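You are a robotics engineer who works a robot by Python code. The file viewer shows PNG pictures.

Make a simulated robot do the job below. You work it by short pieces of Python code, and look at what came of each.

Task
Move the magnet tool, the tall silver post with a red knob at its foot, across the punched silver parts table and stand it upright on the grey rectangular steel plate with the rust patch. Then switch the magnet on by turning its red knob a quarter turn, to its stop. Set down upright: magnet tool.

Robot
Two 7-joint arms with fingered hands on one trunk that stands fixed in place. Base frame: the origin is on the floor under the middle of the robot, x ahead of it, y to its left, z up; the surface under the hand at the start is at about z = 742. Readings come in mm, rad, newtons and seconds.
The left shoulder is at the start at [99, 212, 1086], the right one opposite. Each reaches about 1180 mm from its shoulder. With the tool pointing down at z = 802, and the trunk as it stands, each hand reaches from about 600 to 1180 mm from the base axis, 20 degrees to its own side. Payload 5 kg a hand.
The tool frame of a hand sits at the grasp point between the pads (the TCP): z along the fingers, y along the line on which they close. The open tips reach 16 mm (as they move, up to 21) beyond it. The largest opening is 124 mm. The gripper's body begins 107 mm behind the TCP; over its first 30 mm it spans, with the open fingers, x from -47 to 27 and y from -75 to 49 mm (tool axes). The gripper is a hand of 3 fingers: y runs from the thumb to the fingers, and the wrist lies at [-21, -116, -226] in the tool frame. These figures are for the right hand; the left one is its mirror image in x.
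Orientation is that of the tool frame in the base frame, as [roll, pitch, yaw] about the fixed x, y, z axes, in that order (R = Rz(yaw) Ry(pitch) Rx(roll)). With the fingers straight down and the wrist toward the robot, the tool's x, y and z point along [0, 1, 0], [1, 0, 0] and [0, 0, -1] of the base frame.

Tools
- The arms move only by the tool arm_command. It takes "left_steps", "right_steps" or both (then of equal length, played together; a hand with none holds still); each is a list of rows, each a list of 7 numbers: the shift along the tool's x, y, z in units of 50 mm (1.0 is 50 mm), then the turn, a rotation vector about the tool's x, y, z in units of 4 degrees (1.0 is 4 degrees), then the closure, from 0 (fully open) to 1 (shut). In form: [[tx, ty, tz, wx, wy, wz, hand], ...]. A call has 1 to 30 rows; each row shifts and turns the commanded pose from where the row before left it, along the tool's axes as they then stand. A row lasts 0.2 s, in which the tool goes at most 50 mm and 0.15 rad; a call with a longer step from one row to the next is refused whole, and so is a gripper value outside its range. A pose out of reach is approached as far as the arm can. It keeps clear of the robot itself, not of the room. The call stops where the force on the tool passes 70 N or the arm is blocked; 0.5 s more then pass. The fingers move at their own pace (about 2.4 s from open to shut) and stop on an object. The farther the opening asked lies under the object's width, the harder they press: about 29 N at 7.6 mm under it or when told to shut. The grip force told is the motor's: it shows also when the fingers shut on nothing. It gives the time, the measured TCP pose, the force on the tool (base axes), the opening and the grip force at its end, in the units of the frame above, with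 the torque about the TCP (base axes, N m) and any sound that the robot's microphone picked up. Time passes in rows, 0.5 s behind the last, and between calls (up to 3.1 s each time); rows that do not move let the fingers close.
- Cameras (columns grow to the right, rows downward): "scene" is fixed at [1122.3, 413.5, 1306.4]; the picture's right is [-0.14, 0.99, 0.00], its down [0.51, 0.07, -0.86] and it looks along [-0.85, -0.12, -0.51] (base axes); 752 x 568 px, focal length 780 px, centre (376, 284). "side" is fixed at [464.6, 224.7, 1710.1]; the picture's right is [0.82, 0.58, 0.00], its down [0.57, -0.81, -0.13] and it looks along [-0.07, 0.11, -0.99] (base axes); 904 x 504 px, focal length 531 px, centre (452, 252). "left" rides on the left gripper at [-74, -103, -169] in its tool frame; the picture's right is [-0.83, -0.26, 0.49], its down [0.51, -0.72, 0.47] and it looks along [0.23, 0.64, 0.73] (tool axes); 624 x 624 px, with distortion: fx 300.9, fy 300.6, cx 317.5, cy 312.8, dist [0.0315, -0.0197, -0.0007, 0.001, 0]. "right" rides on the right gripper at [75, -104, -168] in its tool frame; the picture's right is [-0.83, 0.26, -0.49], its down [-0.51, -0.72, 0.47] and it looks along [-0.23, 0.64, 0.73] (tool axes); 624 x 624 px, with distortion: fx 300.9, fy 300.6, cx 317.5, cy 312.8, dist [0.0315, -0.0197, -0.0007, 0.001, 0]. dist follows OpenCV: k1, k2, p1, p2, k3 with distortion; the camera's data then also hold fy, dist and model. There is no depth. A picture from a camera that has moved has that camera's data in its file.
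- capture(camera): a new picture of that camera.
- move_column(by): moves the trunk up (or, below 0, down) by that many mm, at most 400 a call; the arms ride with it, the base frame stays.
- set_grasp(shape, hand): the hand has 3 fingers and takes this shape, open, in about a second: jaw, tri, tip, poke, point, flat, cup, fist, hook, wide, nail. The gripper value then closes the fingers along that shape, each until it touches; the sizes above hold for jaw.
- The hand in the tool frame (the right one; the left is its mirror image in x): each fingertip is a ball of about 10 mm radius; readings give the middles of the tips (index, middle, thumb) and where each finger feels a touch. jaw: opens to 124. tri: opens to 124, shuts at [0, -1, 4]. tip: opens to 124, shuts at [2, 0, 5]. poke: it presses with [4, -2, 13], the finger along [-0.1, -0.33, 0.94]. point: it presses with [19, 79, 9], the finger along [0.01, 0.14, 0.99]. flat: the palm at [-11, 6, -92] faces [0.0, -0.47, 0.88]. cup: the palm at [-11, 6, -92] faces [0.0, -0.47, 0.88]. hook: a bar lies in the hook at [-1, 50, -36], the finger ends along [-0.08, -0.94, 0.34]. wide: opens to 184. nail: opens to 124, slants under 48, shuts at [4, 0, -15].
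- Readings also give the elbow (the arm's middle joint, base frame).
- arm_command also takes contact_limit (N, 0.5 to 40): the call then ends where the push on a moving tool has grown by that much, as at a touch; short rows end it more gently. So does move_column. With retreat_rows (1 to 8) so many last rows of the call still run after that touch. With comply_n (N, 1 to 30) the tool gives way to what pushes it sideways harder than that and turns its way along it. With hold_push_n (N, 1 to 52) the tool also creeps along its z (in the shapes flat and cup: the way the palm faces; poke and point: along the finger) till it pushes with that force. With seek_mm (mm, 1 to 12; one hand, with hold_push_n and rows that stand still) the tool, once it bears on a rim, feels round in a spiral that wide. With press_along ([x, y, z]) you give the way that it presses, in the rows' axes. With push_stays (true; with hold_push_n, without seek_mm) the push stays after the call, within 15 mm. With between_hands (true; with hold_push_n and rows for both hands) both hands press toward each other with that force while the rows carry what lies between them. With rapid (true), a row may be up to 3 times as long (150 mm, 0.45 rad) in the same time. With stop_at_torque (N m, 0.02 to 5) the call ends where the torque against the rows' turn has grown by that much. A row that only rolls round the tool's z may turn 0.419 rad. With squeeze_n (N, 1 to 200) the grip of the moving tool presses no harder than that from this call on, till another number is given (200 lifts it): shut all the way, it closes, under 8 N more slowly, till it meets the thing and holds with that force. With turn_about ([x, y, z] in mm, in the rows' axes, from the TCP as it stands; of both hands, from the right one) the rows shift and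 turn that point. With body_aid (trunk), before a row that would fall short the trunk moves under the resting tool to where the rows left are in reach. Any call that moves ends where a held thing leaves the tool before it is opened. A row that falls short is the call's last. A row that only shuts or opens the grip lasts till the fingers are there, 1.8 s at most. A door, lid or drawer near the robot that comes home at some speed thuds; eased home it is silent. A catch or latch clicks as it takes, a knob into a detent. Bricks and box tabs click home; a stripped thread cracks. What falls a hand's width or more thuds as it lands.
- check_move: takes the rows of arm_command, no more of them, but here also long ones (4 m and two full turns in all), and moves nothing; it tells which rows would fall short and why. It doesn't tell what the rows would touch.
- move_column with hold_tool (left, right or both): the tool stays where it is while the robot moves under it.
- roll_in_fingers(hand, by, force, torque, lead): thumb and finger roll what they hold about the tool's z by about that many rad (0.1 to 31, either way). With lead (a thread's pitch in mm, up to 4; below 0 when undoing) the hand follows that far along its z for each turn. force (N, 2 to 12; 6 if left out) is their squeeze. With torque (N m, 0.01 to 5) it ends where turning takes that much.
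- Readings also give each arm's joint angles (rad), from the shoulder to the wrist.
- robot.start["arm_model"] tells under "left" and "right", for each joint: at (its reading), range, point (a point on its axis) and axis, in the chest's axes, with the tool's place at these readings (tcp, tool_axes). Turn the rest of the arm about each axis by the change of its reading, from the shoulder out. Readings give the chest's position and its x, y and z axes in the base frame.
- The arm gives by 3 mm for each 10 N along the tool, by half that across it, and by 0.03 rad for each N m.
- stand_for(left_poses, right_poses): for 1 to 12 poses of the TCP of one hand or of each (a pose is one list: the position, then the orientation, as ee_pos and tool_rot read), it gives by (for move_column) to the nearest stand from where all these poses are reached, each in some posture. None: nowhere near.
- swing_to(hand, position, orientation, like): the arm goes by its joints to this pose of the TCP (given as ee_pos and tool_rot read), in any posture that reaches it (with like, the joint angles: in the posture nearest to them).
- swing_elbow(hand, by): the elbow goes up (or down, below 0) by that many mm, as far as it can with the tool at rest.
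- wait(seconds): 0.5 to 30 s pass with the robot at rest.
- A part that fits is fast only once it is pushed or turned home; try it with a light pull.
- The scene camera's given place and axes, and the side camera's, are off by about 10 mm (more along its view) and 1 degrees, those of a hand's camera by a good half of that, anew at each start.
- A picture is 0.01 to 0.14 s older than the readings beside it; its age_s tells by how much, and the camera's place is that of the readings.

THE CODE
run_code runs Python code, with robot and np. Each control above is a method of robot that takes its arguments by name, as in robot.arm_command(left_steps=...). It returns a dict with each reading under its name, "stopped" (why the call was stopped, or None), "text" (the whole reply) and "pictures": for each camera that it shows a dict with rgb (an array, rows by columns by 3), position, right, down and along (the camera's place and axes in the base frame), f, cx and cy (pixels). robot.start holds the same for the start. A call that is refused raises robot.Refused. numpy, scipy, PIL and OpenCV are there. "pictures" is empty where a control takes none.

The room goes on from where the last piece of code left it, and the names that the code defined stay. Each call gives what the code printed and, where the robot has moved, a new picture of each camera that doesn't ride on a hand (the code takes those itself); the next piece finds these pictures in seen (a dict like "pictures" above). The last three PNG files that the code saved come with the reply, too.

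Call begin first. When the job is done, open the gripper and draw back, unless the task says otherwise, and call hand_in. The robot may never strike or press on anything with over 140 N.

Request:
begin()

```text
The code runs in /workdir/runs/start0.
t: 0.0
left_ee_pos: [456.4, 626.9, 986.6]
left_tool_rot: [-3.141, 0.0, 1.571]
left_force: [-0.8, -0.2, -0.1]
left_torque: [0.03, 0.02, 0.04]
left_opening: 123.7
left_grasp_force: 0.0
left_shape: jaw
left_fingertips: [[-9.6, 70.8, 3.5], [16.0, 70.8, 5.2], [-0.2, -71.6, 1.6]]
left_joint angles: [0.175, 1.075, 1.187, 2.119, 1.403, -1.712, 0.084]
left_elbow: [26.0, 649.2, 903.9]
right_ee_pos: [708.6, 140.2, 983.9]
right_tool_rot: [3.139, 0.0, 1.572]
right_force: [1.4, 0.2, -0.1]
right_torque: [0.0, 0.01, -0.02]
right_opening: 123.6
right_grasp_force: 0.0
right_shape: jaw
right_fingertips: [[9.4, 70.7, 4.0], [-16.2, 71.6, 5.4], [-1.0, -71.8, 1.5]]
right_joint angles: [2.327, 0.3, -1.443, 1.862, -2.059, 1.674, -1.637]
right_elbow: [562.3, -319.0, 1149.1]
trunk travel left (down, up): [-275.0, 288.0]
chest position: [83.4, 0.7, 1098.7]
chest axes: [[0.8074, -0.0002, -0.59], [0.0002, 1.0, 0.0], [0.59, -0.0001, 0.8074]]
at 0 s; pictures: scene, side
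```

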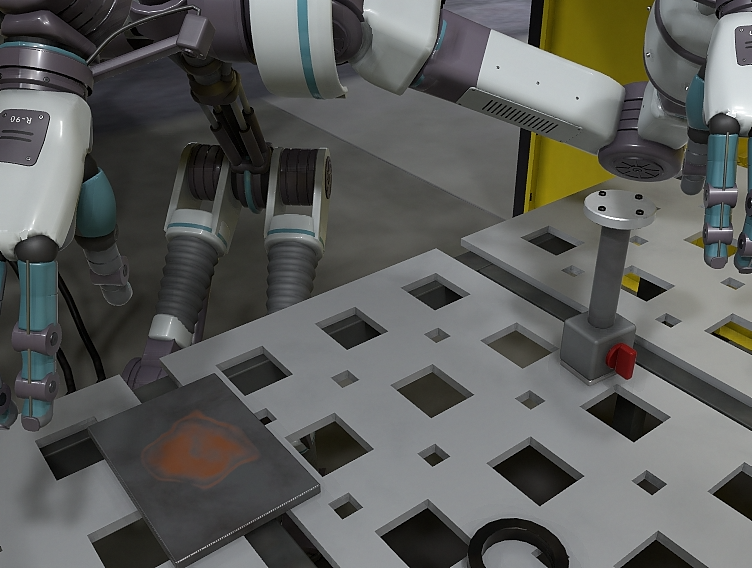

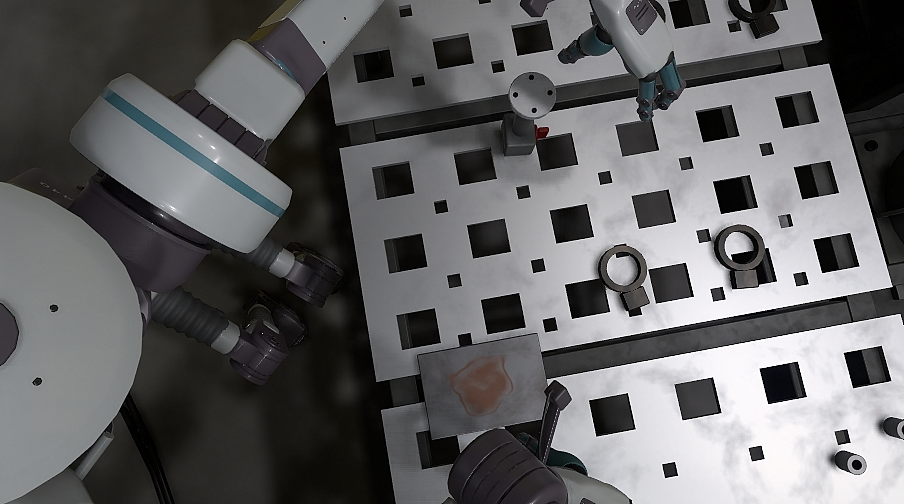

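```python
import numpy as np, cv2
from PIL import Image
print(robot.start.keys())
for k,v in robot.start.items():
    if k not in('pictures','text'): print(k,v)
for c,p in robot.start['pictures'].items():
    print(c,{k:v for k,v in p.items() if k!='rgb'})
L=robot.capture(camera='left');R=robot.capture(camera='right')
print(L['text'])
for r in (L,R):
  for c,p in r['pictures'].items():
    print(c,{k:v for k,v in p.items() if k!='rgb'})
    Image.fromarray(p['rgb']).save(c+'.png')
```

```text
dict_keys(['stopped', 'text', 't', 'left_ee_pos', 'left_tool_rot', 'left_force', 'left_torque', 'left_opening', 'left_grasp_force', 'left_shape', 'left_fingertips', 'left_joint angles', 'left_elbow', 'right_ee_pos', 'right_tool_rot', 'right_force', 'right_torque', 'right_opening', 'right_grasp_force', 'right_shape', 'right_fingertips', 'right_joint angles', 'right_elbow', 'trunk travel left (down, up)', 'chest position', 'chest axes', 'pictures', 'arm_model'])
stopped None
t 0.0
left_ee_pos [456.4, 626.9, 986.6]
left_tool_rot [-3.141, 0.0, 1.571]
left_force [-0.8, -0.2, -0.1]
left_torque [0.03, 0.02, 0.04]
left_opening 123.7
left_grasp_force 0.0
left_shape jaw
left_fingertips [[-9.6, 70.8, 3.5], [16.0, 70.8, 5.2], [-0.2, -71.6, 1.6]]
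left_joint angles [0.175, 1.075, 1.187, 2.119, 1.403, -1.712, 0.084]
left_elbow [26.0, 649.2, 903.9]
right_ee_pos [708.6, 140.2, 983.9]
right_tool_rot [3.139, 0.0, 1.572]
right_force [1.4, 0.2, -0.1]
right_torque [0.0, 0.01, -0.02]
right_opening 123.6
right_grasp_force 0.0
right_shape jaw
right_fingertips [[9.4, 70.7, 4.0], [-16.2, 71.6, 5.4], [-1.0, -71.8, 1.5]]
right_joint angles [2.327, 0.3, -1.443, 1.862, -2.059, 1.674, -1.637]
right_elbow [562.3, -319.0, 1149.1]
trunk travel left (down, up) [-275.0, 288.0]
chest position [83.4, 0.7, 1098.7]
chest axes [[0.8074, -0.0002, -0.59], [0.0002, 1.0, 0.0], [0.59, -0.0001, 0.8074]]
arm_model {'left': {'at': [0.17418, 1.07565, 1.18665, 2.11813, 1.40307, -1.71164, 0.08308], 'range': [[-1.15192, 2.96706], [-0.40143, 2.56563], [-2.56563, 2.56563], [0.03491, 2.51327], [-2.86234, 2.86234], [-2.00713, 2.00713], [-3.00197, 3.00197]], 'point': [[20.0, 128.0, 0.0], [20.0, 211.7, 0.0], [31.8, 338.0, -67.2], [67.6, 648.5, -192.7], [95.8, 672.2, -51.6], [141.3, 647.6, 244.2], [194.0, 647.6, 228.2]], 'axis': [[0.0, -1.0, 0.0], [0.9849, 0.0, 0.1733], [-0.0823, -0.8799, 0.468], [0.9702, -0.1781, -0.1641], [-0.1516, 0.0817, -0.9851], [-0.0242, -0.9966, -0.0789], [-0.9571, 0.0003, 0.2898]], 'slides': [False, False, False, False, False, False, False], 'tcp': [367.8, 626.2, 130.4], 'tool_axes': [[0.0002, 1.0, -0.0004], [0.8074, 0.0001, 0.5899], [0.5899, -0.0004, -0.8074]]}, 'right': {'at': [2.3267, 0.29985, -1.44286, 1.86296, -2.05879, 1.67447, -1.6366], 'range': [[-1.15192, 2.96706], [-0.40143, 2.56563], [-2.56563, 2.56563], [0.03491, 2.51327], [-2.86234, 2.86234], [-2.00713, 2.00713], [-3.00197, 3.00197]], 'point': [[20.0, -127.9, 0.0], [20.0, -211.7, 0.0], [119.8, -254.1, 94.0], [357.1, -319.0, 324.0], [371.0, -179.1, 362.7], [347.0, 118.9, 390.5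], [399.7, 118.9, 374.6]], 'axis': [[0.0, -1.0, 0.0], [0.6859, 0.0, -0.7277], [0.6952, -0.2954, 0.6553], [-0.7077, -0.1219, 0.6959], [-0.0799, 0.9925, 0.0925], [-0.2882, 0.0658, -0.9553], [0.9574, -0.0002, -0.2889]], 'slides': [False, False, False, False, False, False, False], 'tcp': [573.7, 140.2, 276.9], 'tool_axes': [[0.0002, 1.0, 0.0], [0.8068, -0.0002, 0.5908], [0.5908, -0.0002, -0.8068]]}}
scene {'position': array([1122.3,  413.5, 1306.4]), 'right': array([-0.141,  0.99 ,  0.   ]), 'down': array([ 0.5074,  0.0723, -0.8587]), 'along': array([-0.8501, -0.1211, -0.5126]), 'f': 780.3, 'cx': 376.0, 'cy': 284.0, 'age_s': 0.03}
right {'position': array([ 605.2,  213.4, 1151.4]), 'right': array([ 0.2597, -0.8304,  0.4929]), 'down': array([-0.7213, -0.5061, -0.4727]), 'along': array([ 0.642 , -0.2327, -0.7305]), 'f': 300.9, 'cx': 317.5, 'cy': 312.8, 'fy': 300.6, 'dist': array([ 0.0315, -0.0197, -0.0007,  0.001 ,  0.    ]), 'model': 'radial', 'age_s': 0.021}
left {'position': array([ 353.5,  551.6, 1154. ]), 'right': array([-0.2608, -0.8306, -0.492 ]), 'down': array([-0.7216,  0.5063, -0.4722]), 'along': array([ 0.6413,  0.2319, -0.7314]), 'f': 300.9, 'cx': 317.5, 'cy': 312.8, 'fy': 300.6, 'dist': array([ 0.0315, -0.0197, -0.0007,  0.001 ,  0.    ]), 'model': 'radial', 'age_s': 0.023}
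side {'position': array([ 464.6,  224.7, 1710.1]), 'right': array([0.8173, 0.5761, 0.    ]), 'down': array([ 0.5714, -0.8105, -0.1287]), 'along': array([-0.0741,  0.1052, -0.9917]), 'f': 531.1, 'cx': 452.0, 'cy': 252.0, 'age_s': 0.031}
taken
left {'position': array([ 353.5,  551.6, 1154. ]), 'right': array([-0.2608, -0.8306, -0.492 ]), 'down': array([-0.7216,  0.5063, -0.4722]), 'along': array([ 0.6413,  0.2319, -0.7314]), 'f': 300.9, 'cx': 317.5, 'cy': 312.8, 'fy': 300.6, 'dist': array([ 0.0315, -0.0197, -0.0007,  0.001 ,  0.    ]), 'model': 'radial', 'age_s': 0.023}
right {'position': array([ 605.2,  213.4, 1151.4]), 'right': array([ 0.2597, -0.8304,  0.4929]), 'down': array([-0.7213, -0.5061, -0.4727]), 'along': array([ 0.642 , -0.2327, -0.7305]), 'f': 300.9, 'cx': 317.5, 'cy': 312.8, 'fy': 300.6, 'dist': array([ 0.0315, -0.0197, -0.0007,  0.001 ,  0.    ]), 'model': 'radial', 'age_s': 0.021}
at 0 s; pictures: left.png, right.png
```

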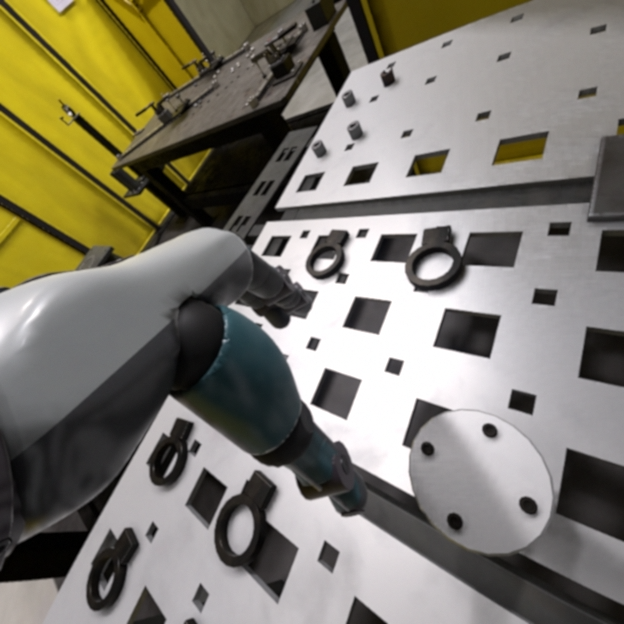

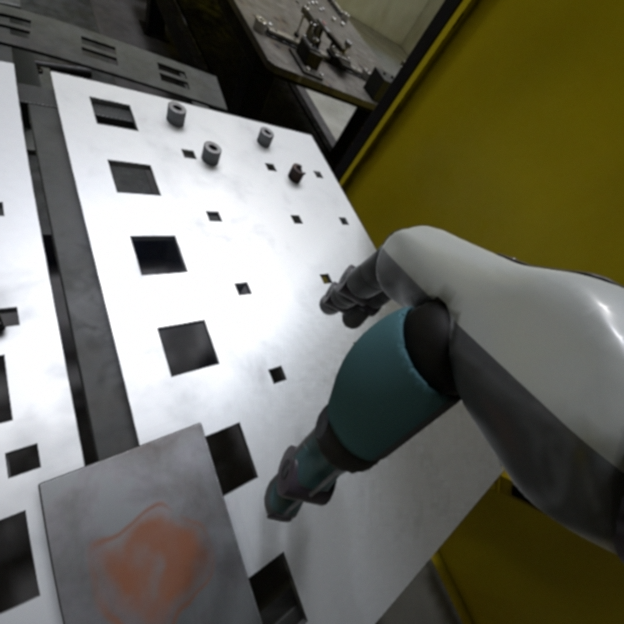

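```python
from scipy.spatial.transform import Rotation as Rot
from scipy.optimize import least_squares
np.set_printoptions(precision=2,suppress=True)
P0=dict(robot.start['pictures'])
def ray(p,u,v):
    if 'dist' in p:
        K=np.array([[p['f'],0,p['cx']],[0,p['fy'],p['cy']],[0,0,1]])
        x,y=cv2.undistortPoints(np.array([[[u,v]]],float),K,np.array(p['dist']))[0,0]
    else: x,y=(u-p['cx'])/p['f'],(v-p['cy'])/p['f']
    d=p['right']*x+p['down']*y+p['along']
    return np.array(p['position'],float),d/np.linalg.norm(d)
def onz(p,u,v,z):
    o,d=ray(p,u,v); return o+d*(z-o[2])/d[2]
def proj(p,X):
    X=np.atleast_2d(X)-p['position']
    c=np.stack([X@p['right'],X@p['down'],X@p['along']],1)
    if 'dist' in p:
        K=np.array([[p['f'],0,p['cx']],[0,p['fy'],p['cy']],[0,0,1]])
        return cv2.projectPoints(c,np.zeros(3),np.zeros(3),K,np.array(p['dist']))[0][:,0]
    return c[:,:2]/c[:,2:]*p['f']+[p['cx'],p['cy']]
def tri(obs):
    A=np.zeros((3,3));b=np.zeros(3);rs=[]
    for p,u,v in obs:
        o,d=ray(p,u,v);M=np.eye(3)-np.outer(d,d);A+=M;b+=M@o;rs.append((o,M))
    X=np.linalg.solve(A,b)
    return X,[round(float(np.linalg.norm(M@(X-o))),1) for o,M in rs]
def crop(p,box,s,name,gamma=1.0,grid=True):
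    x0,y0,x1,y1=box
    im=p['rgb'][y0:y1,x0:x1]
    im=cv2.resize(im,None,fx=s,fy=s,interpolation=cv2.INTER_CUBIC)
    im=(255*(im/255.)**gamma).astype(np.uint8)
    if grid:
        st=10 if s>=4 else (20 if s>=2.5 else 50)
        for x in range(-(-x0//st)*st,x1,st):
            X=int((x-x0+0.5)*s);cv2.line(im,(X,0),(X,8),(0,255,0),1);cv2.putText(im,str(x),(X-10,20),0,0.35,(0,255,0),1)
        for y in range(-(-y0//st)*st,y1,st):
            Y=int((y-y0+0.5)*s);cv2.line(im,(0,Y),(8,Y),(0,255,0),1);cv2.putText(im,str(y),(10,Y+4),0,0.35,(0,255,0),1)
    Image.fromarray(im).save(name)
crop(P0['scene'],(540,175,680,395),5,'a.png',0.7)
crop(P0['side'],(485,60,575,170),9,'b.png',0.7)
crop(P0['left'],(395,395,575,575),5,'c.png',1)
print(tri([(P0['scene'],620,205),(P0['side'],532,94),(P0['left'],479,477)]))
```

```text
(array([370.35, 560.09, 968.42]), [2.6, 1.4, 1.2])
at 0 s; pictures: a.png, b.png, c.png
```

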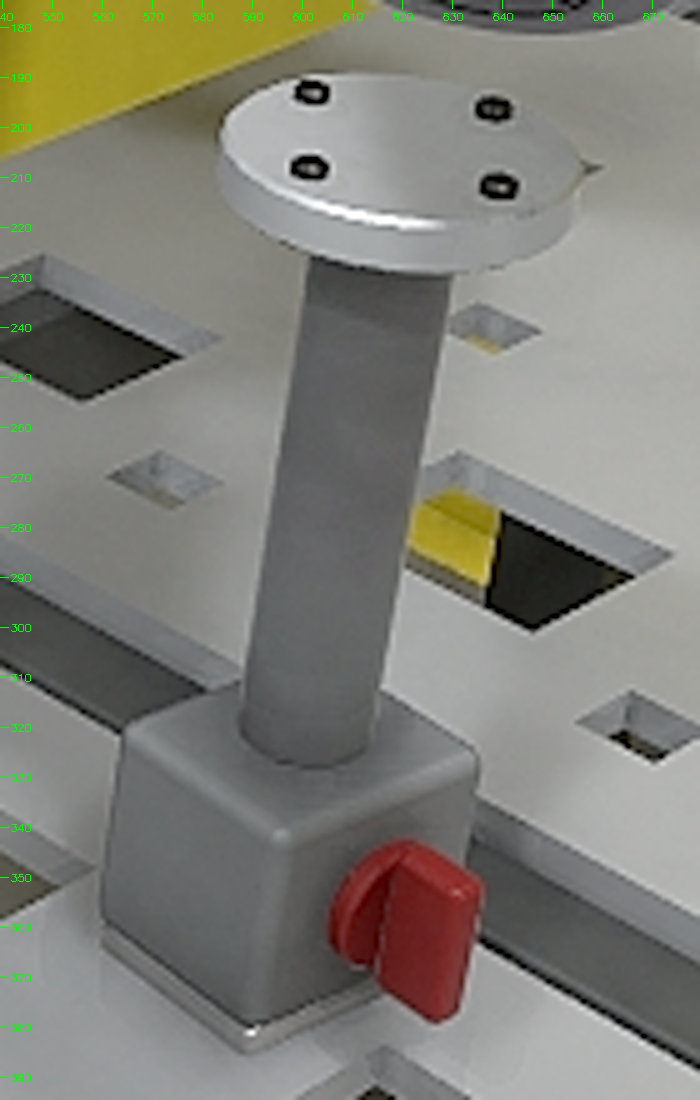

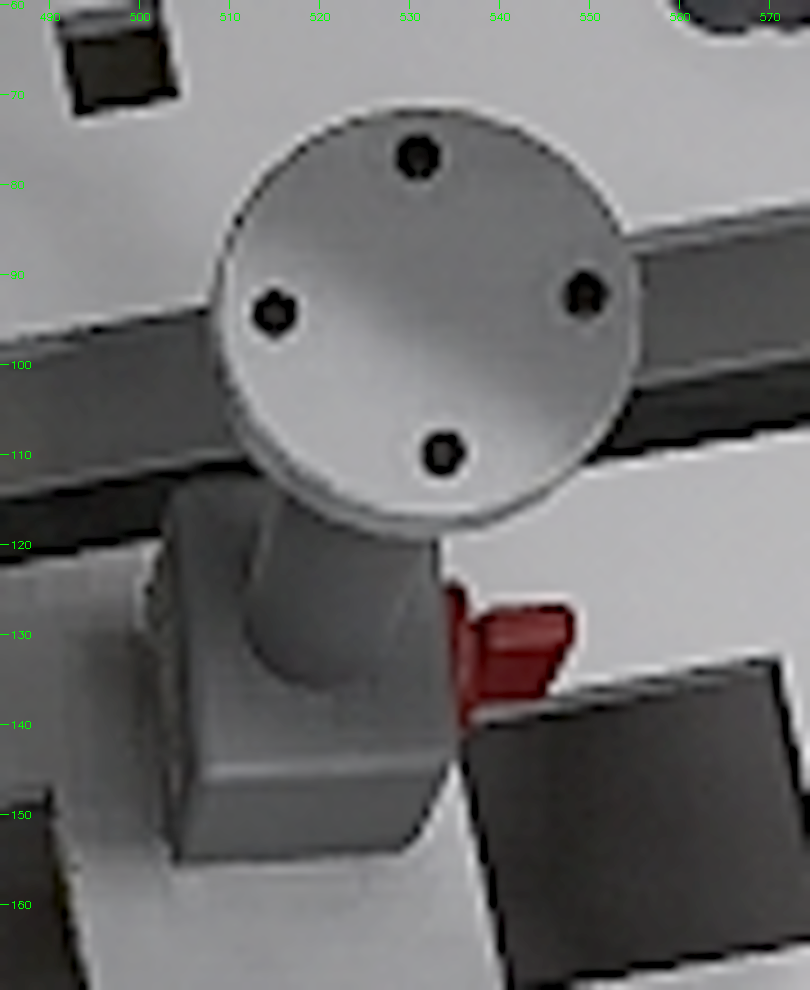

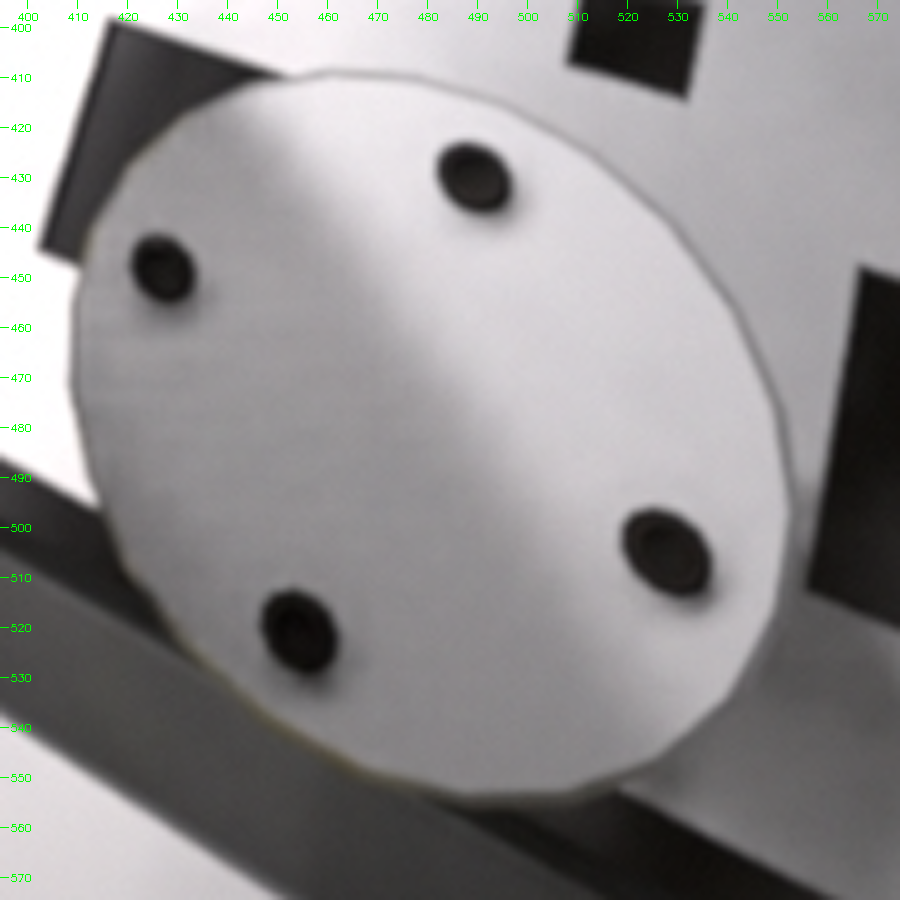

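```python
crop(P0['scene'],(70,330,370,568),4,'a.png',0.7)
crop(P0['side'],(370,290,590,470),5,'b.png',0.7)
crop(P0['right'],(0,400,320,624),4,'c.png',0.8)
for nm,pts in (('scene',[(87,428),(215,374),(320,486),(176,561)]),('side',[(418,354),(538,334),(548,418),(430,438)])):
    print(nm,[onz(P0[nm],*q,754) for q in pts])
print([onz(P0['right'],*q,754) for q in [(40,484),(200,424)]])
print([onz(P0['side'],*q,742) for q in [(340,148),(376,381),(381,409),(395,503),(829,65),(890,287)]])
```

```text
scene [array([542.59,  22.97, 754.  ]), array([433.67, 127.18, 754.  ]), array([589.64, 283.14, 754.  ]), array([693.97, 177.53, 754.  ])]
side [array([448.91, 142.54, 754.  ]), array([603.03, 294.03, 754.  ]), array([698.29, 183.94, 754.  ]), array([549.59,  37.94, 754.  ])]
[array([603.99, 279.71, 754.  ]), array([705.21, 178.46, 754.  ])]
[array([105.66, 367.36, 742.  ]), array([415.14,  59.93, 742.  ]), array([451.02,  25.95, 742.  ]), array([564.15, -87.73, 742.  ]), array([ 776.46, 1042.57,  742.  ]), array([1081.73,  734.7 ,  742.  ])]
at 0 s; pictures: a.png, b.png, c.png
```

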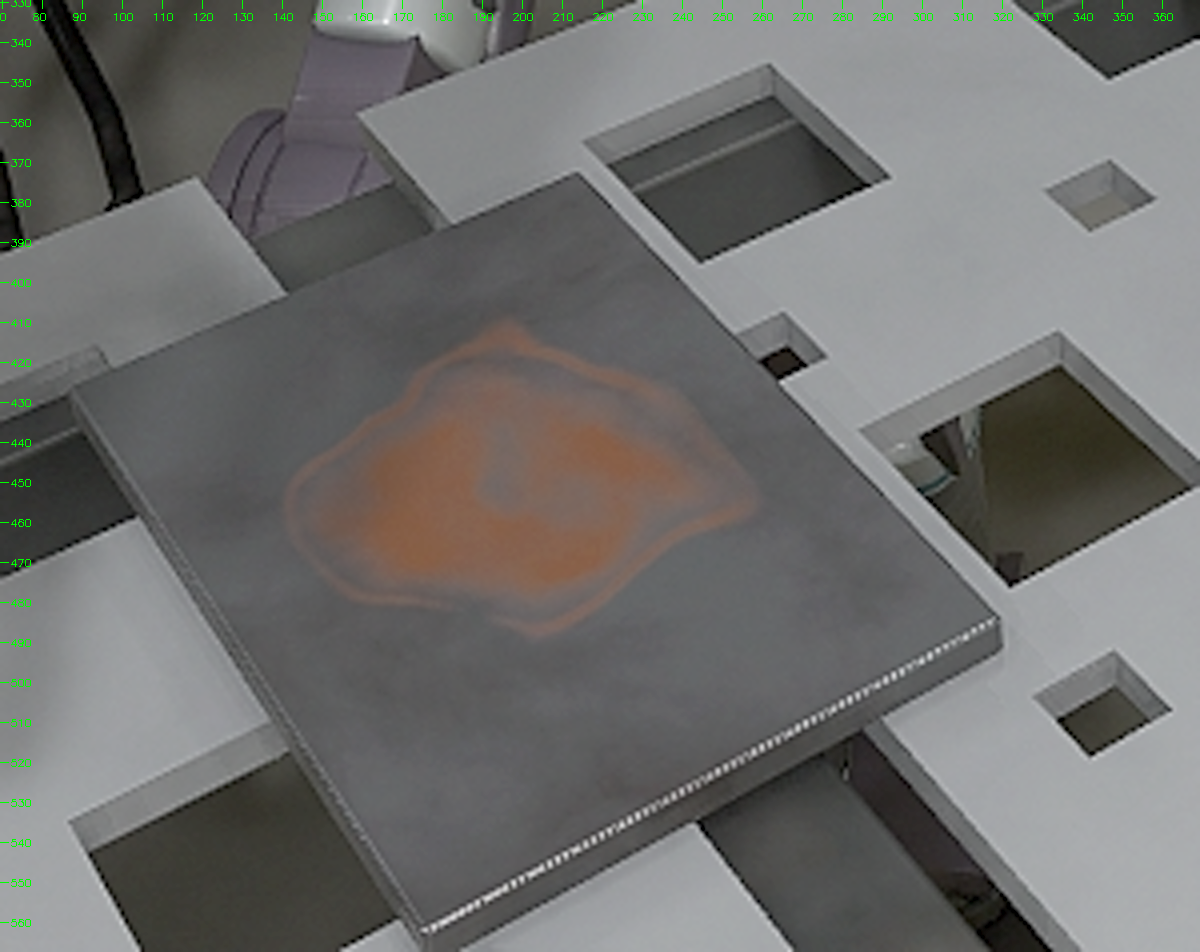

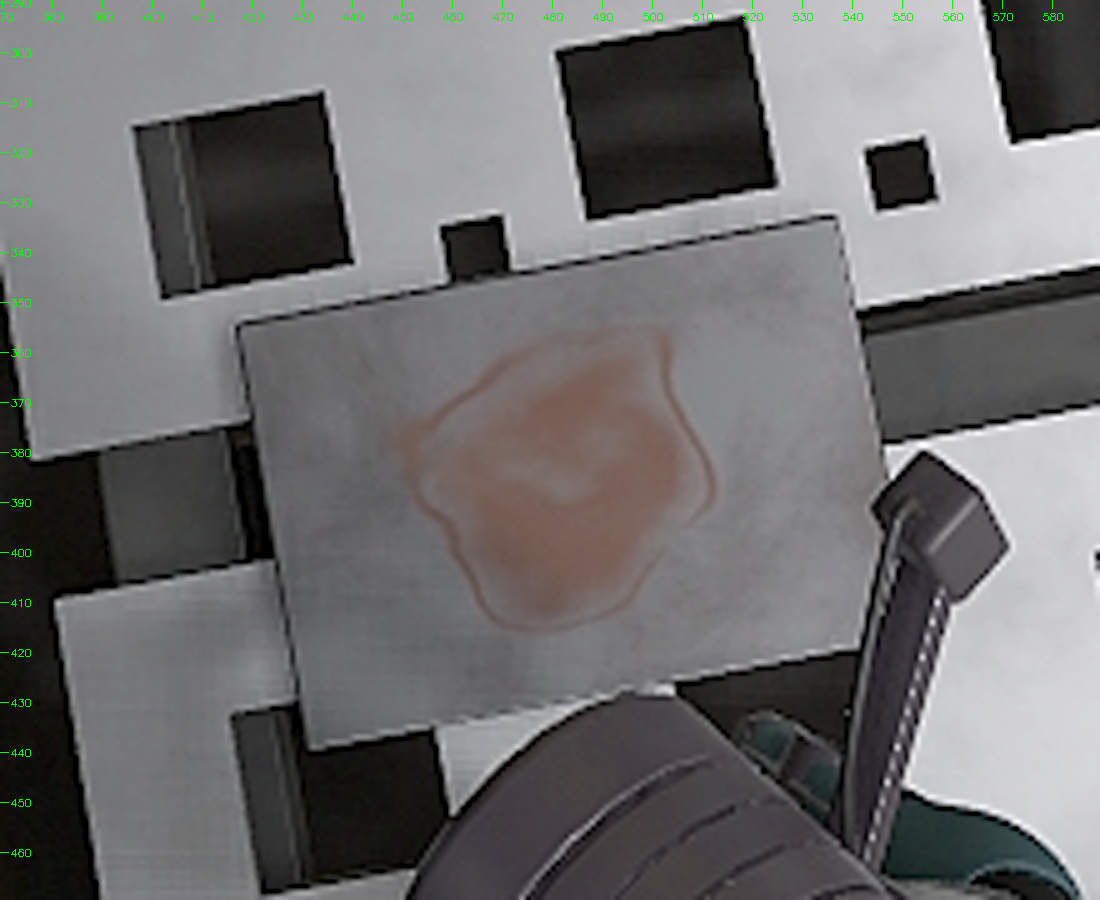

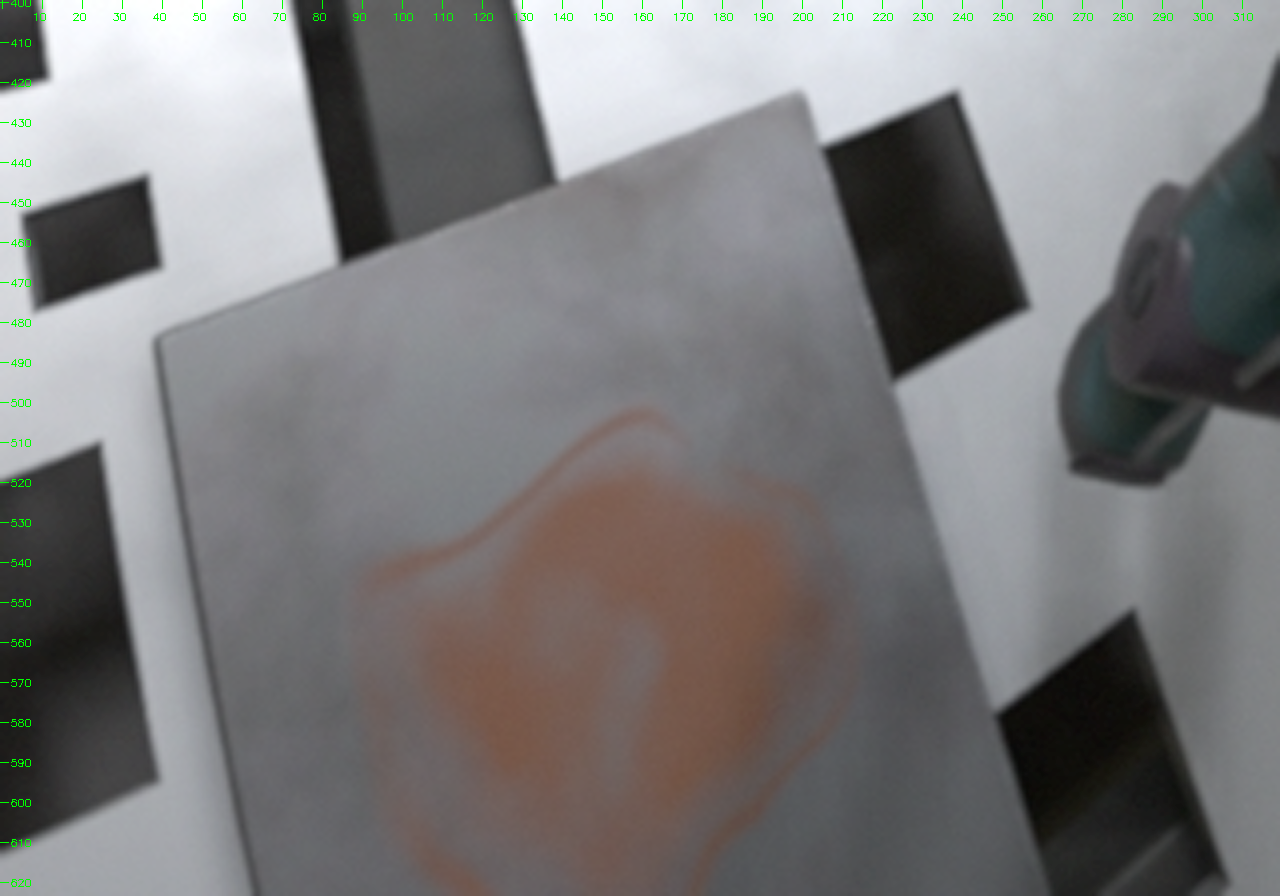

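```python
AM=robot.start['arm_model']
S=dict(robot.start)
def chest(S=None):
    S=S or globals()['S']
    return np.array(S['chest position']),np.array(S['chest axes']).T
def fk(h,q,ch=None,full=False):
    m=AM[h];R=np.eye(3);t=np.zeros(3);pts=[];axs=[]
    for i in range(7):
        a=np.array(m['axis'][i]);a=a/np.linalg.norm(a);p=np.array(m['point'][i])
        pts.append(R@p+t);axs.append(R@a)
        th=q[i]-m['at'][i];K=np.array([[0,-a[2],a[1]],[a[2],0,-a[0]],[-a[1],a[0],0]])
        Ri=np.eye(3)+np.sin(th)*K+(1-np.cos(th))*K@K
        t=R@(p-Ri@p)+t;R=R@Ri
    cp,cR=ch or chest()
    P=cR@(R@np.array(m['tcp'])+t)+cp;Rt=cR@R@np.array(m['tool_axes']).T
    if full: return P,Rt,np.array(pts)@cR.T+cp,np.array(axs)@cR.T
    return P,Rt
def ik(h,P,R,q0,ch=None,it=80,marg=0.05):
    rg=np.array(AM[h]['range']);q=np.array(q0,float)
    for k in range(it):
        p,r,pts,ax=fk(h,q,ch,True)
        e=np.r_[(P-p)/300,Rot.from_matrix(R@r.T).as_rotvec()]
        if np.linalg.norm(e)<1e-3: return q,True
        J=np.r_[np.cross(ax,p-pts).T/300,ax.T]
        act=np.ones(7)
        for _ in range(3):
            Ja=J*act;dq=Ja.T@np.linalg.solve(Ja@Ja.T+0.003*np.eye(6),e)
            bad=((q<=rg[:,0]+marg+1e-6)&(dq<0))|((q>=rg[:,1]-marg-1e-6)&(dq>0))
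            if not bad.any():break
            act[bad]=0
        dq*=min(1,0.4/max(1e-9,abs(dq).max()))
        q=np.clip(q+dq,rg[:,0]+marg,rg[:,1]-marg)
    return q,False
def margin(h,q):
    rg=np.array(AM[h]['range']);return np.minimum(q-rg[:,0],rg[:,1]-q).min()
rng=np.random.default_rng(0)
def iks(h,P,R,n=20,ch=None):
    rg=np.array(AM[h]['range']);out=[]
    for i in range(n):
        q,ok=ik(h,P,R,rng.uniform(rg[:,0],rg[:,1]),ch,50)
        if ok: out.append(q)
    return out
print(fk('left',S['left_joint angles'],full=True))
def Rside(h,yaw,pitch=0):
    y=np.radians(yaw);p=np.radians(pitch)
    z=np.array([np.cos(y)*np.cos(p),np.sin(y)*np.cos(p),-np.sin(p)])
    yy=np.array([-np.sin(y),np.cos(y),0])*(1 if h=='left' else -1)
    return np.stack([np.cross(yy,z),yy,z],1)
import time
t0=time.time()
for nm,P in (('pick',np.array([370,560,910.])),('place',np.array([572,160,922.]))):
  for yaw in range(-120,121,20):
    sol=iks('left',P,Rside('left',yaw,0),16)
    best=[]
    for q in sol:
        pts=fk('left',q,full=True)[2]
        if pts[3,2]>850: best.append((margin('left',q),q,pts[3],pts[5]))
    best.sort(key=lambda b:-b[0])
    print(nm,yaw,len(sol),len(best),(np.round(best[0][0],2),best[0][1],best[0][2].round(),best[0][3].round()) if best else '')
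print(time.time()-t0)
```

```text
(array([457.27, 626.59, 987.2 ]), array([[-0.,  1.,  0.],
       [ 1.,  0., -0.],
       [-0.,  0., -1.]]), array([[  99.57,  128.7 , 1086.9 ],
       [  99.59,  212.4 , 1086.9 ],
       [  69.51,  338.66, 1025.58],
       [  24.43,  649.08,  902.92],
       [ 130.34,  672.73, 1000.35],
       [ 341.31,  648.04, 1212.6 ],
       [ 374.46,  648.03, 1168.62]]), array([[-0.  , -1.  ,  0.  ],
       [ 0.9 , -0.  , -0.44],
       [ 0.21, -0.88,  0.43],
       [ 0.69, -0.18, -0.7 ],
       [-0.7 ,  0.08, -0.71],
       [-0.07, -1.  , -0.05],
       [-0.6 ,  0.  ,  0.8 ]]))
pick -120 8 4 (np.float64(0.11), array([-0.48,  1.2 ,  0.88,  1.6 , -0.21,  1.71,  2.9 ]), array([ -21.,  669., 1001.]), array([382., 813., 889.]))
pick -100 9 6 (np.float64(0.11), array([-0.63,  1.04,  1.02,  1.73, -0.16,  1.41,  2.89]), array([-101.,  640., 1003.]), array([295., 802., 889.]))
pick -80 13 6 (np.float64(0.49), array([ 1.  ,  2.08, -1.49,  1.9 ,  0.78,  1.38,  2.01]), array([  30.,  649., 1274.]), array([217., 762., 889.]))
pick -60 11 5 (np.float64(0.31), array([ 0.3 ,  2.2 , -1.3 ,  2.08,  1.34,  1.7 ,  1.62]), array([ 192.,  619., 1323.]), array([157., 697., 889.]))
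pick -40 11 8 (np.float64(0.23), array([ 0.7 ,  2.18, -1.55,  2.28,  1.54,  1.48,  1.47]), array([  82.,  626., 1330.]), array([123., 616., 889.]))
pick -20 0 0 
pick 0 0 0 
pick 20 0 0 
pick 40 0 0 
pick 60 0 0 
pick 80 9 5 (np.float64(0.06), array([-0.28,  2.51,  0.01,  2.38, -1.52,  1.95,  1.82]), array([ 427.,  494., 1295.]), array([445., 318., 889.]))
pick 100 11 4 (np.float64(0.07), array([-0.27,  2.5 ,  0.02,  2.18,  1.91, -1.94, -1.4 ]), array([ 423.,  498., 1297.]), array([523., 358., 889.]))
pick 120 10 5 (np.float64(0.06), array([-0.28,  2.49, -0.02,  1.99, -0.96,  1.94,  1.67]), array([ 421.,  502., 1293.]), array([583., 422., 889.]))
place -120 11 9 (np.float64(0.51), array([-0.4 ,  2.05,  0.43,  2.  ,  0.64,  0.91,  2.22]), array([ 317.,  629., 1180.]), array([584., 413., 901.]))
place -100 8 5 (np.float64(0.3), array([-0.63,  1.75,  0.76,  2.21, -2.38, -0.49, -1.09]), array([ 211.,  679., 1095.]), array([497., 402., 901.]))
place -80 14 11 (np.float64(0.11), array([ 1.29,  1.5 , -1.18,  2.41,  1.78,  0.36,  0.96]), array([ 153.,  687., 1041.]), array([419., 362., 901.]))
place -60 0 0 
place -40 0 0 
place -20 0 0 
place 0 0 0 
place 20 2 0 
place 40 8 0 
place 60 3 0 
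place 80 0 0 
place 100 0 0 
place 120 0 0 
9.562281608581543
at 0 s; pictures: none, as the robot has not moved
```

```python
def Rdown(yaw):  # yaw = direction of tool y
    y=np.radians(yaw);yy=np.array([np.cos(y),np.sin(y),0]);z=np.array([0,0,-1.])
    return np.stack([np.cross(yy,z),yy,z],1)
def Rknob(h,beta,t1,t2,phi):
    a=np.array([np.cos(np.radians(beta)),np.sin(np.radians(beta)),0])
    R=Rside(h,beta+180,t1)
    R=R@Rot.from_rotvec([-np.radians(t2),0,0]).as_matrix()   # wrist toward the thumb side
    return Rot.from_rotvec(-a*np.radians(phi)).as_matrix()@R
def best(h,P,R,n=14,ch=None,zmin=850):
    b=[]
    for q in iks(h,P,R,n,ch):
        pts=fk(h,q,ch,full=True)[2]
        if pts[3,2]>zmin: b.append((round(float(margin(h,q)),2),q,pts[3].round(),pts[5].round()))
    b.sort(key=lambda b:-b[0]);return b
for nm,P in (('pick',np.array([370,560,962.])),('place',np.array([572,160,974.]))):
  for yaw in range(-180,180,30):
    b=best('left',P,Rdown(yaw));print(nm,yaw,len(b),b[0] if b else '')
C=np.array([572,160,787.])
for beta in range(-160,-10,20):
  for phi in (0,45,90):
    K=C+42*np.array([np.cos(np.radians(beta)),np.sin(np.radians(beta)),0])
    b=best('right',K,Rknob('right',beta,22,15,phi),zmin=800);print(beta,phi,len(b),b[0] if b else '')
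```

```text
pick -180 12 (0.13, array([ 0.91,  2.08, -0.4 ,  2.11, -0.98,  1.88,  0.31]), array([  71.,  637., 1308.]), array([ 486.,  539., 1188.]))
pick -150 9 (0.31, array([ 0.81,  2.25, -0.51,  2.02, -0.68,  1.64,  0.52]), array([  80.,  595., 1376.]), array([ 481.,  599., 1188.]))
pick -120 10 (0.35, array([ 0.97,  2.21, -0.66,  1.98, -0.53,  1.53,  0.9 ]), array([  36.,  609., 1350.]), array([ 446.,  650., 1188.]))
pick -90 10 (0.5, array([ 1.55,  2.07, -0.97,  2.01, -0.65,  1.47,  1.51]), array([ -49.,  647., 1227.]), array([ 391.,  676., 1188.]))
pick -60 8 (0.18, array([-0.03,  1.05,  1.29,  2.09, -1.13,  1.82,  2.38]), array([-19., 645., 916.]), array([ 331.,  671., 1187.]))
pick -30 10 (0.29, array([-0.23,  0.98,  1.47,  2.23,  1.82, -1.6 , -0.36]), array([-79., 629., 929.]), array([ 280.,  636., 1188.]))
pick 0 4 (0.14, array([-1.  ,  0.87,  1.87,  2.37,  1.7 , -1.08,  0.14]), array([-183.,  599., 1115.]), array([ 254.,  581., 1188.]))
pick 30 0 
pick 60 0 
pick 90 0 
pick 120 6 (0.12, array([ 1.83, -0.28,  0.96,  2.4 , -1.72, -1.52,  0.04]), array([543., 109., 936.]), array([ 409.,  449., 1188.]))
pick 150 8 (0.14, array([ 1.66, -0.1 ,  0.83,  2.25, -1.91, -1.86,  0.48]), array([523., 190., 862.]), array([ 460.,  484., 1188.]))
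place -180 7 (0.18, array([ 2.55,  0.75, -1.77,  1.87, -0.74,  1.82,  1.16]), array([ 453.,  514., 1206.]), array([ 688.,  139., 1200.]))
place -150 3 (0.2, array([ 2.77,  0.82, -2.06,  1.9 , -0.58,  1.49,  1.4 ]), array([ 405.,  539., 1261.]), array([ 683.,  199., 1199.]))
place -120 6 (0.35, array([ 1.89,  0.9 , -0.92,  1.99,  2.11, -1.66, -0.92]), array([ 409.,  571., 1010.]), array([ 648.,  250., 1200.]))
place -90 4 (0.39, array([ 2.29,  1.12, -1.41,  2.13,  2.07, -1.2 , -0.58]), array([ 338.,  628., 1113.]), array([ 593.,  276., 1200.]))
place -60 6 (0.23, array([ 1.53,  0.87, -0.44,  2.28,  1.52, -1.63,  0.1 ]), array([371., 567., 913.]), array([ 533.,  271., 1200.]))
place -30 8 (0.11, array([ 1.6 ,  0.9 , -0.53,  2.41, -1.89,  1.72, -2.49]), array([375., 575., 934.]), array([ 482.,  236., 1199.]))
place 0 7 (0.05, array([ 2.16,  1.02, -1.19,  2.46,  1.19, -1.69,  1.35]), array([ 378.,  603., 1090.]), array([ 456.,  181., 1200.]))
place 30 2 (0.08, array([ 0.06,  2.46,  0.8 ,  2.43,  1.45, -1.31,  2.09]), array([ 330.,  493., 1401.]), array([ 461.,  121., 1199.]))
place 60 6 (0.12, array([-0.31,  2.44,  1.19,  2.32, -1.55,  1.83, -0.62]), array([ 421.,  495., 1304.]), array([ 496.,   70., 1200.]))
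place 90 2 (0.05, array([ 2.78,  0.62, -1.94,  2.17, -1.29,  1.95, -0.17]), array([ 449.,  464., 1298.]), array([ 551.,   44., 1200.]))
place 120 1 (0.12, array([ 2.83,  0.57, -2.06,  2.03, -1.  ,  1.89,  0.21]), array([ 449.,  443., 1321.]), array([ 611.,   49., 1200.]))
place 150 6 (0.08, array([ 2.67,  0.65, -1.9 ,  1.92, -0.84,  1.93,  0.7 ]), array([ 463.,  476., 1256.]), array([ 662.,   84., 1200.]))
-160 0 0 
-160 45 3 (0.25, array([ 2.52, -0.15, -2.12,  2.25, -2.05,  1.6 ,  1.48]), array([ 551., -110., 1215.]), array([332., 163., 943.]))
-160 90 2 (0.1, array([ 2.12,  0.4 , -1.87,  2.42,  0.6 , -1.3 , -1.67]), array([ 551., -364., 1037.]), array([379.,  36., 957.]))
-140 0 0 
-140 45 2 (0.13, array([ 2.53,  0.02, -2.2 ,  2.39,  0.76, -1.47, -1.91]), array([ 560., -191., 1219.]), array([346.,  81., 943.]))
-140 90 3 (0.12, array([ 1.93,  0.62, -1.67,  2.39,  0.76, -1.07, -2.32]), array([ 493., -462.,  974.]), array([433., -23., 957.]))
-120 0 3 (0.05, array([ 2.51, -0.27, -2.52,  2.36,  0.45, -1.94, -2.17]), array([ 542.,  -63., 1199.]), array([312.,  51., 838.]))
-120 45 2 (0.05, array([ 1.81,  0.53, -1.64,  2.43,  0.39, -1.55, -2.95]), array([ 497., -420.,  920.]), array([387.,   8., 943.]))
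-120 90 2 (0.23, array([ 2.36,  0.63, -2.07,  2.28, -2.02,  0.54,  0.41]), array([ 503., -467., 1132.]), array([504., -60., 957.]))
-100 0 2 (0.12, array([ 1.67,  0.63, -1.79,  2.39, -0.45, -1.36,  2.82]), array([ 446., -465.,  875.]), array([365., -31., 838.]))
-100 45 1 (0.14, array([ 1.7 ,  0.69, -1.46,  2.37,  0.56, -1.19,  2.83]), array([ 445., -487.,  902.]), array([450., -46., 943.]))
-100 90 3 (0.41, array([ 2.04,  0.71, -1.68,  2.1 , -1.49,  0.84, -0.5 ]), array([ 480., -496., 1020.]), array([583., -70., 957.]))
-80 0 1 (0.05, array([ 1.59,  0.8 , -1.59,  2.3 ,  2.81,  0.74, -0.5 ]), array([ 393., -529.,  879.]), array([443., -90., 837.]))
-80 45 10 (0.29, array([ 2.5 ,  0.56, -2.28,  2.23, -2.57,  0.42, -0.06]), array([ 506., -444., 1189.]), array([528., -76., 943.]))
-80 90 3 (0.54, array([ 2.34,  0.56, -2.02,  1.89,  2.23, -0.81,  1.94]), array([ 521., -436., 1128.]), array([661., -52., 957.]))
-60 0 8 (0.39, array([ 1.55,  0.81, -1.42,  2.12,  0.39, -0.23,  1.92]), array([ 386., -534.,  877.]), array([ 537., -119.,  838.]))
-60 45 7 (0.49, array([ 1.71,  0.69, -1.31,  2.03, -1.75,  0.93, -1.51]), array([ 449., -488.,  910.]), array([611., -77., 943.]))
-60 90 5 (0.61, array([ 2.28,  0.44, -1.95,  1.67, -0.81,  1.11, -1.57]), array([ 547., -384., 1109.]), array([728.,  -9., 957.]))
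-40 0 4 (0.62, array([ 1.99,  0.71, -1.86,  1.89,  0.11,  0.26,  2.35]), array([ 475., -496.,  997.]), array([ 634., -115.,  838.]))
-40 45 5 (0.71, array([ 1.92,  0.59, -1.52,  1.8 ,  1.86, -0.93,  1.08]), array([ 501., -449.,  973.]), array([689., -49., 943.]))
-40 90 5 (0.34, array([ 1.92,  0.31, -1.44,  1.44, -1.18,  1.67, -1.68]), array([ 549., -325.,  963.]), array([776.,  55., 957.]))
-20 0 1 (0.31, array([ 2.29,  0.43, -2.25,  1.62,  0.46,  0.75,  2.12]), array([ 547., -384., 1103.]), array([724., -77., 838.]))
-20 45 4 (0.76, array([ 1.88,  0.43, -1.42,  1.57,  1.98, -1.24,  0.71]), array([ 528., -377.,  949.]), array([754.,   4., 943.]))
-20 90 4 (0.31, array([ 2.14,  0.14, -1.76,  1.24,  2.15, -1.69,  1.05]), array([ 577., -241., 1048.]), array([800., 131., 957.]))
at 0 s; pictures: none, as the robot has not moved
```

```python
PICS=[]
def upd(r):
    for k,v in r.items():
        if k not in('pictures',): S[k]=v
    return r
def pose(h):
    return np.array(S[h+'_ee_pos'],float),Rot.from_euler('xyz',S[h+'_tool_rot']).as_matrix()
def rows_path(P0_,R0,way,grip):
    rows=[];p,r=P0_,R0
    for P,R in way:
        rows.append(list(r.T@(P-p)/50)+list(np.degrees(Rot.from_matrix(r.T@R).as_rotvec())/4)+[grip]);p,r=P,R
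    return [[float(x) for x in w] for w in rows]
def interp(p,r,P,R,mm=25,deg=5,smooth=True):
    w=Rot.from_matrix(R@r.T).as_rotvec()
    n=max(1,np.linalg.norm(P-p)/mm,np.degrees(np.linalg.norm(w))/deg)
    n=int(np.ceil(n*(1.5 if smooth and n>2 else 1)))
    s=np.arange(1,n+1)/n
    if smooth and n>3: s=s*s*(3-2*s)
    return [(p+(P-p)*x,Rot.from_rotvec(w*x).as_matrix()@r) for x in s]
G={'left':0.,'right':0.}
def brief(r,h):
    print(h,'stop:',r['stopped'],'| pos',r[h+'_ee_pos'],'rot',r[h+'_tool_rot'],'F',r[h+'_force'],'T',r[h+'_torque'],'open',r[h+'_opening'],'grip',r[h+'_grasp_force'],'\n   q',r[h+'_joint angles'],'elbow',r[h+'_elbow'],'chest',r.get('chest position'))
    ex=[l for l in r['text'].split('\n') if not l.startswith(('left_','right_','t:','trunk travel','chest'))or 'touch' in l]
    if ex: print('   ',ex)
def move(h,P=None,R=None,mm=25,deg=5,grip=None,check=False,smooth=True,**kw):
    p,r=pose(h);P=p if P is None else np.array(P,float);R=r if R is None else R
    g=G[h] if grip is None else grip
    rows=rows_path(p,r,interp(p,r,P,R,mm,deg,smooth),g)
    if check:
        out=robot.check_move(**{h+'_steps':rows[:30]});print(len(rows),out['text']);return out
    G[h]=g
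    for i in range(0,len(rows),30):
        out=upd(robot.arm_command(**{h+'_steps':rows[i:i+30]},**kw))
        if out['stopped']:break
    brief(out,h);return out
def snap(c,save=True):
    p=robot.capture(camera=c)['pictures'][c];p=dict(p);p['cam']=c
    if c in('left','right'): p['tcp']=pose(c)
    PICS.append(p)
    if save: Image.fromarray(p['rgb']).save(f'{c}{len(PICS)-1}.png')
    print('pic',len(PICS)-1,c);return p
snap('left',False);snap('right',False);snap('scene',False);snap('side',False)
move('left',[456,627,1035])
snap('left')
move('left',[400,600,1035],Rdown(-35),check=True)
```

```text
pic 0 left
pic 1 right
pic 2 scene
pic 3 side
left stop: None | pos [456.7, 624.0, 1036.1] rot [-3.141, 0.0, 1.571] F [0.3, -0.7, -0.1] T [0.0, -0.03, 0.02] open 123.7 grip 0.2 
   q [0.208, 1.157, 1.225, 2.082, 1.457, -1.77, 0.122] elbow [45.1, 664.3, 932.9] chest [83.4, 0.7, 1098.7]
    ["left joints allow a turn about the tool's z of: [1.571, -1.047]"]
pic 4 left
11 every row is in reach
left fingertips at the last pose, as now bent (base frame): [[453.0, 554.0, 1030.0], [467.0, 575.0, 1029.0], [341.0, 644.0, 1032.0]]
at 1 s; pictures: scene, side, left4.png
```

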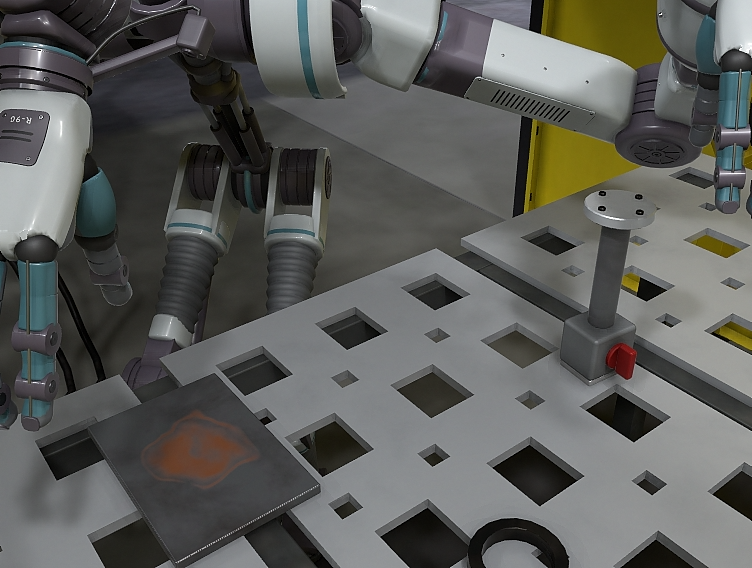

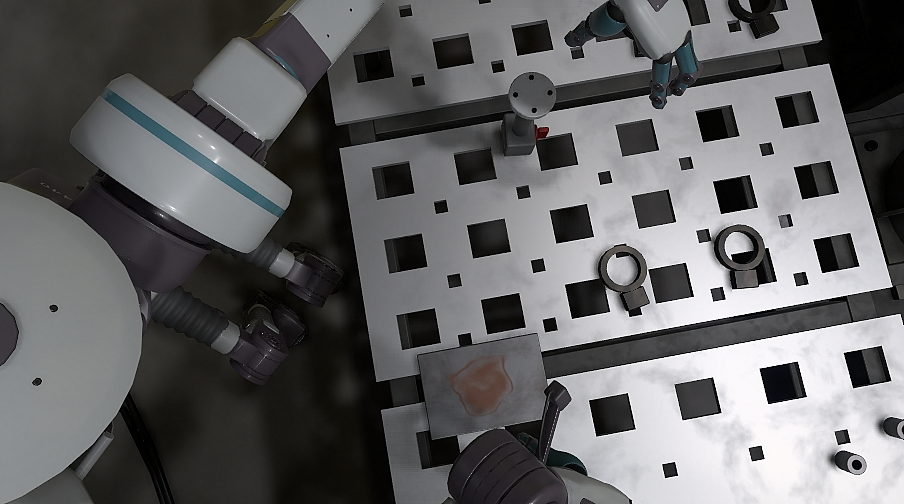

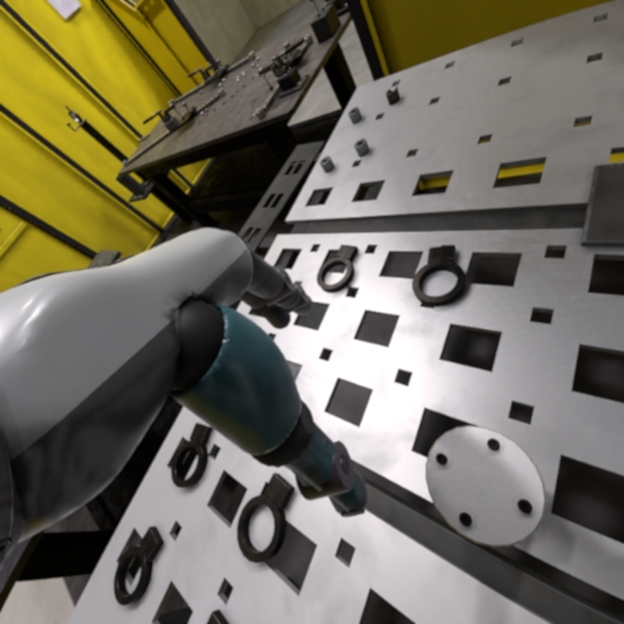

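```python
move('left',[400,600,1035],Rdown(-35));snap('left')
move('left',[370,560,1035],Rdown(-40));snap('left')
```

```text
left stop: None | pos [400.2, 602.4, 1033.9] rot [-3.141, 0.007, 0.959] F [0.1, -0.2, -0.3] T [0.0, 0.01, 0.0] open 123.7 grip 0.1 
   q [0.086, 1.136, 1.358, 2.019, 1.857, -1.826, -0.389] elbow [15.9, 659.6, 934.4] chest [84.0, 0.4, 1095.6]
    ["left joints allow a turn about the tool's z of: [1.047, -1.92]"]
pic 5 left
left stop: None | pos [369.2, 558.7, 1036.2] rot [-3.139, -0.013, 0.876] F [0.0, -0.6, 0.7] T [-0.01, -0.01, -0.01] open 123.7 grip 0.1 
   q [0.037, 1.1, 1.429, 2.133, 1.937, -1.834, -0.375] elbow [-2.0, 654.2, 927.5] chest [82.4, 0.2, 1096.6]
    ["left joints allow a turn about the tool's z of: [1.047, -2.094]"]
pic 6 left
at 5 s; pictures: scene, side, left5.png, left6.png
```

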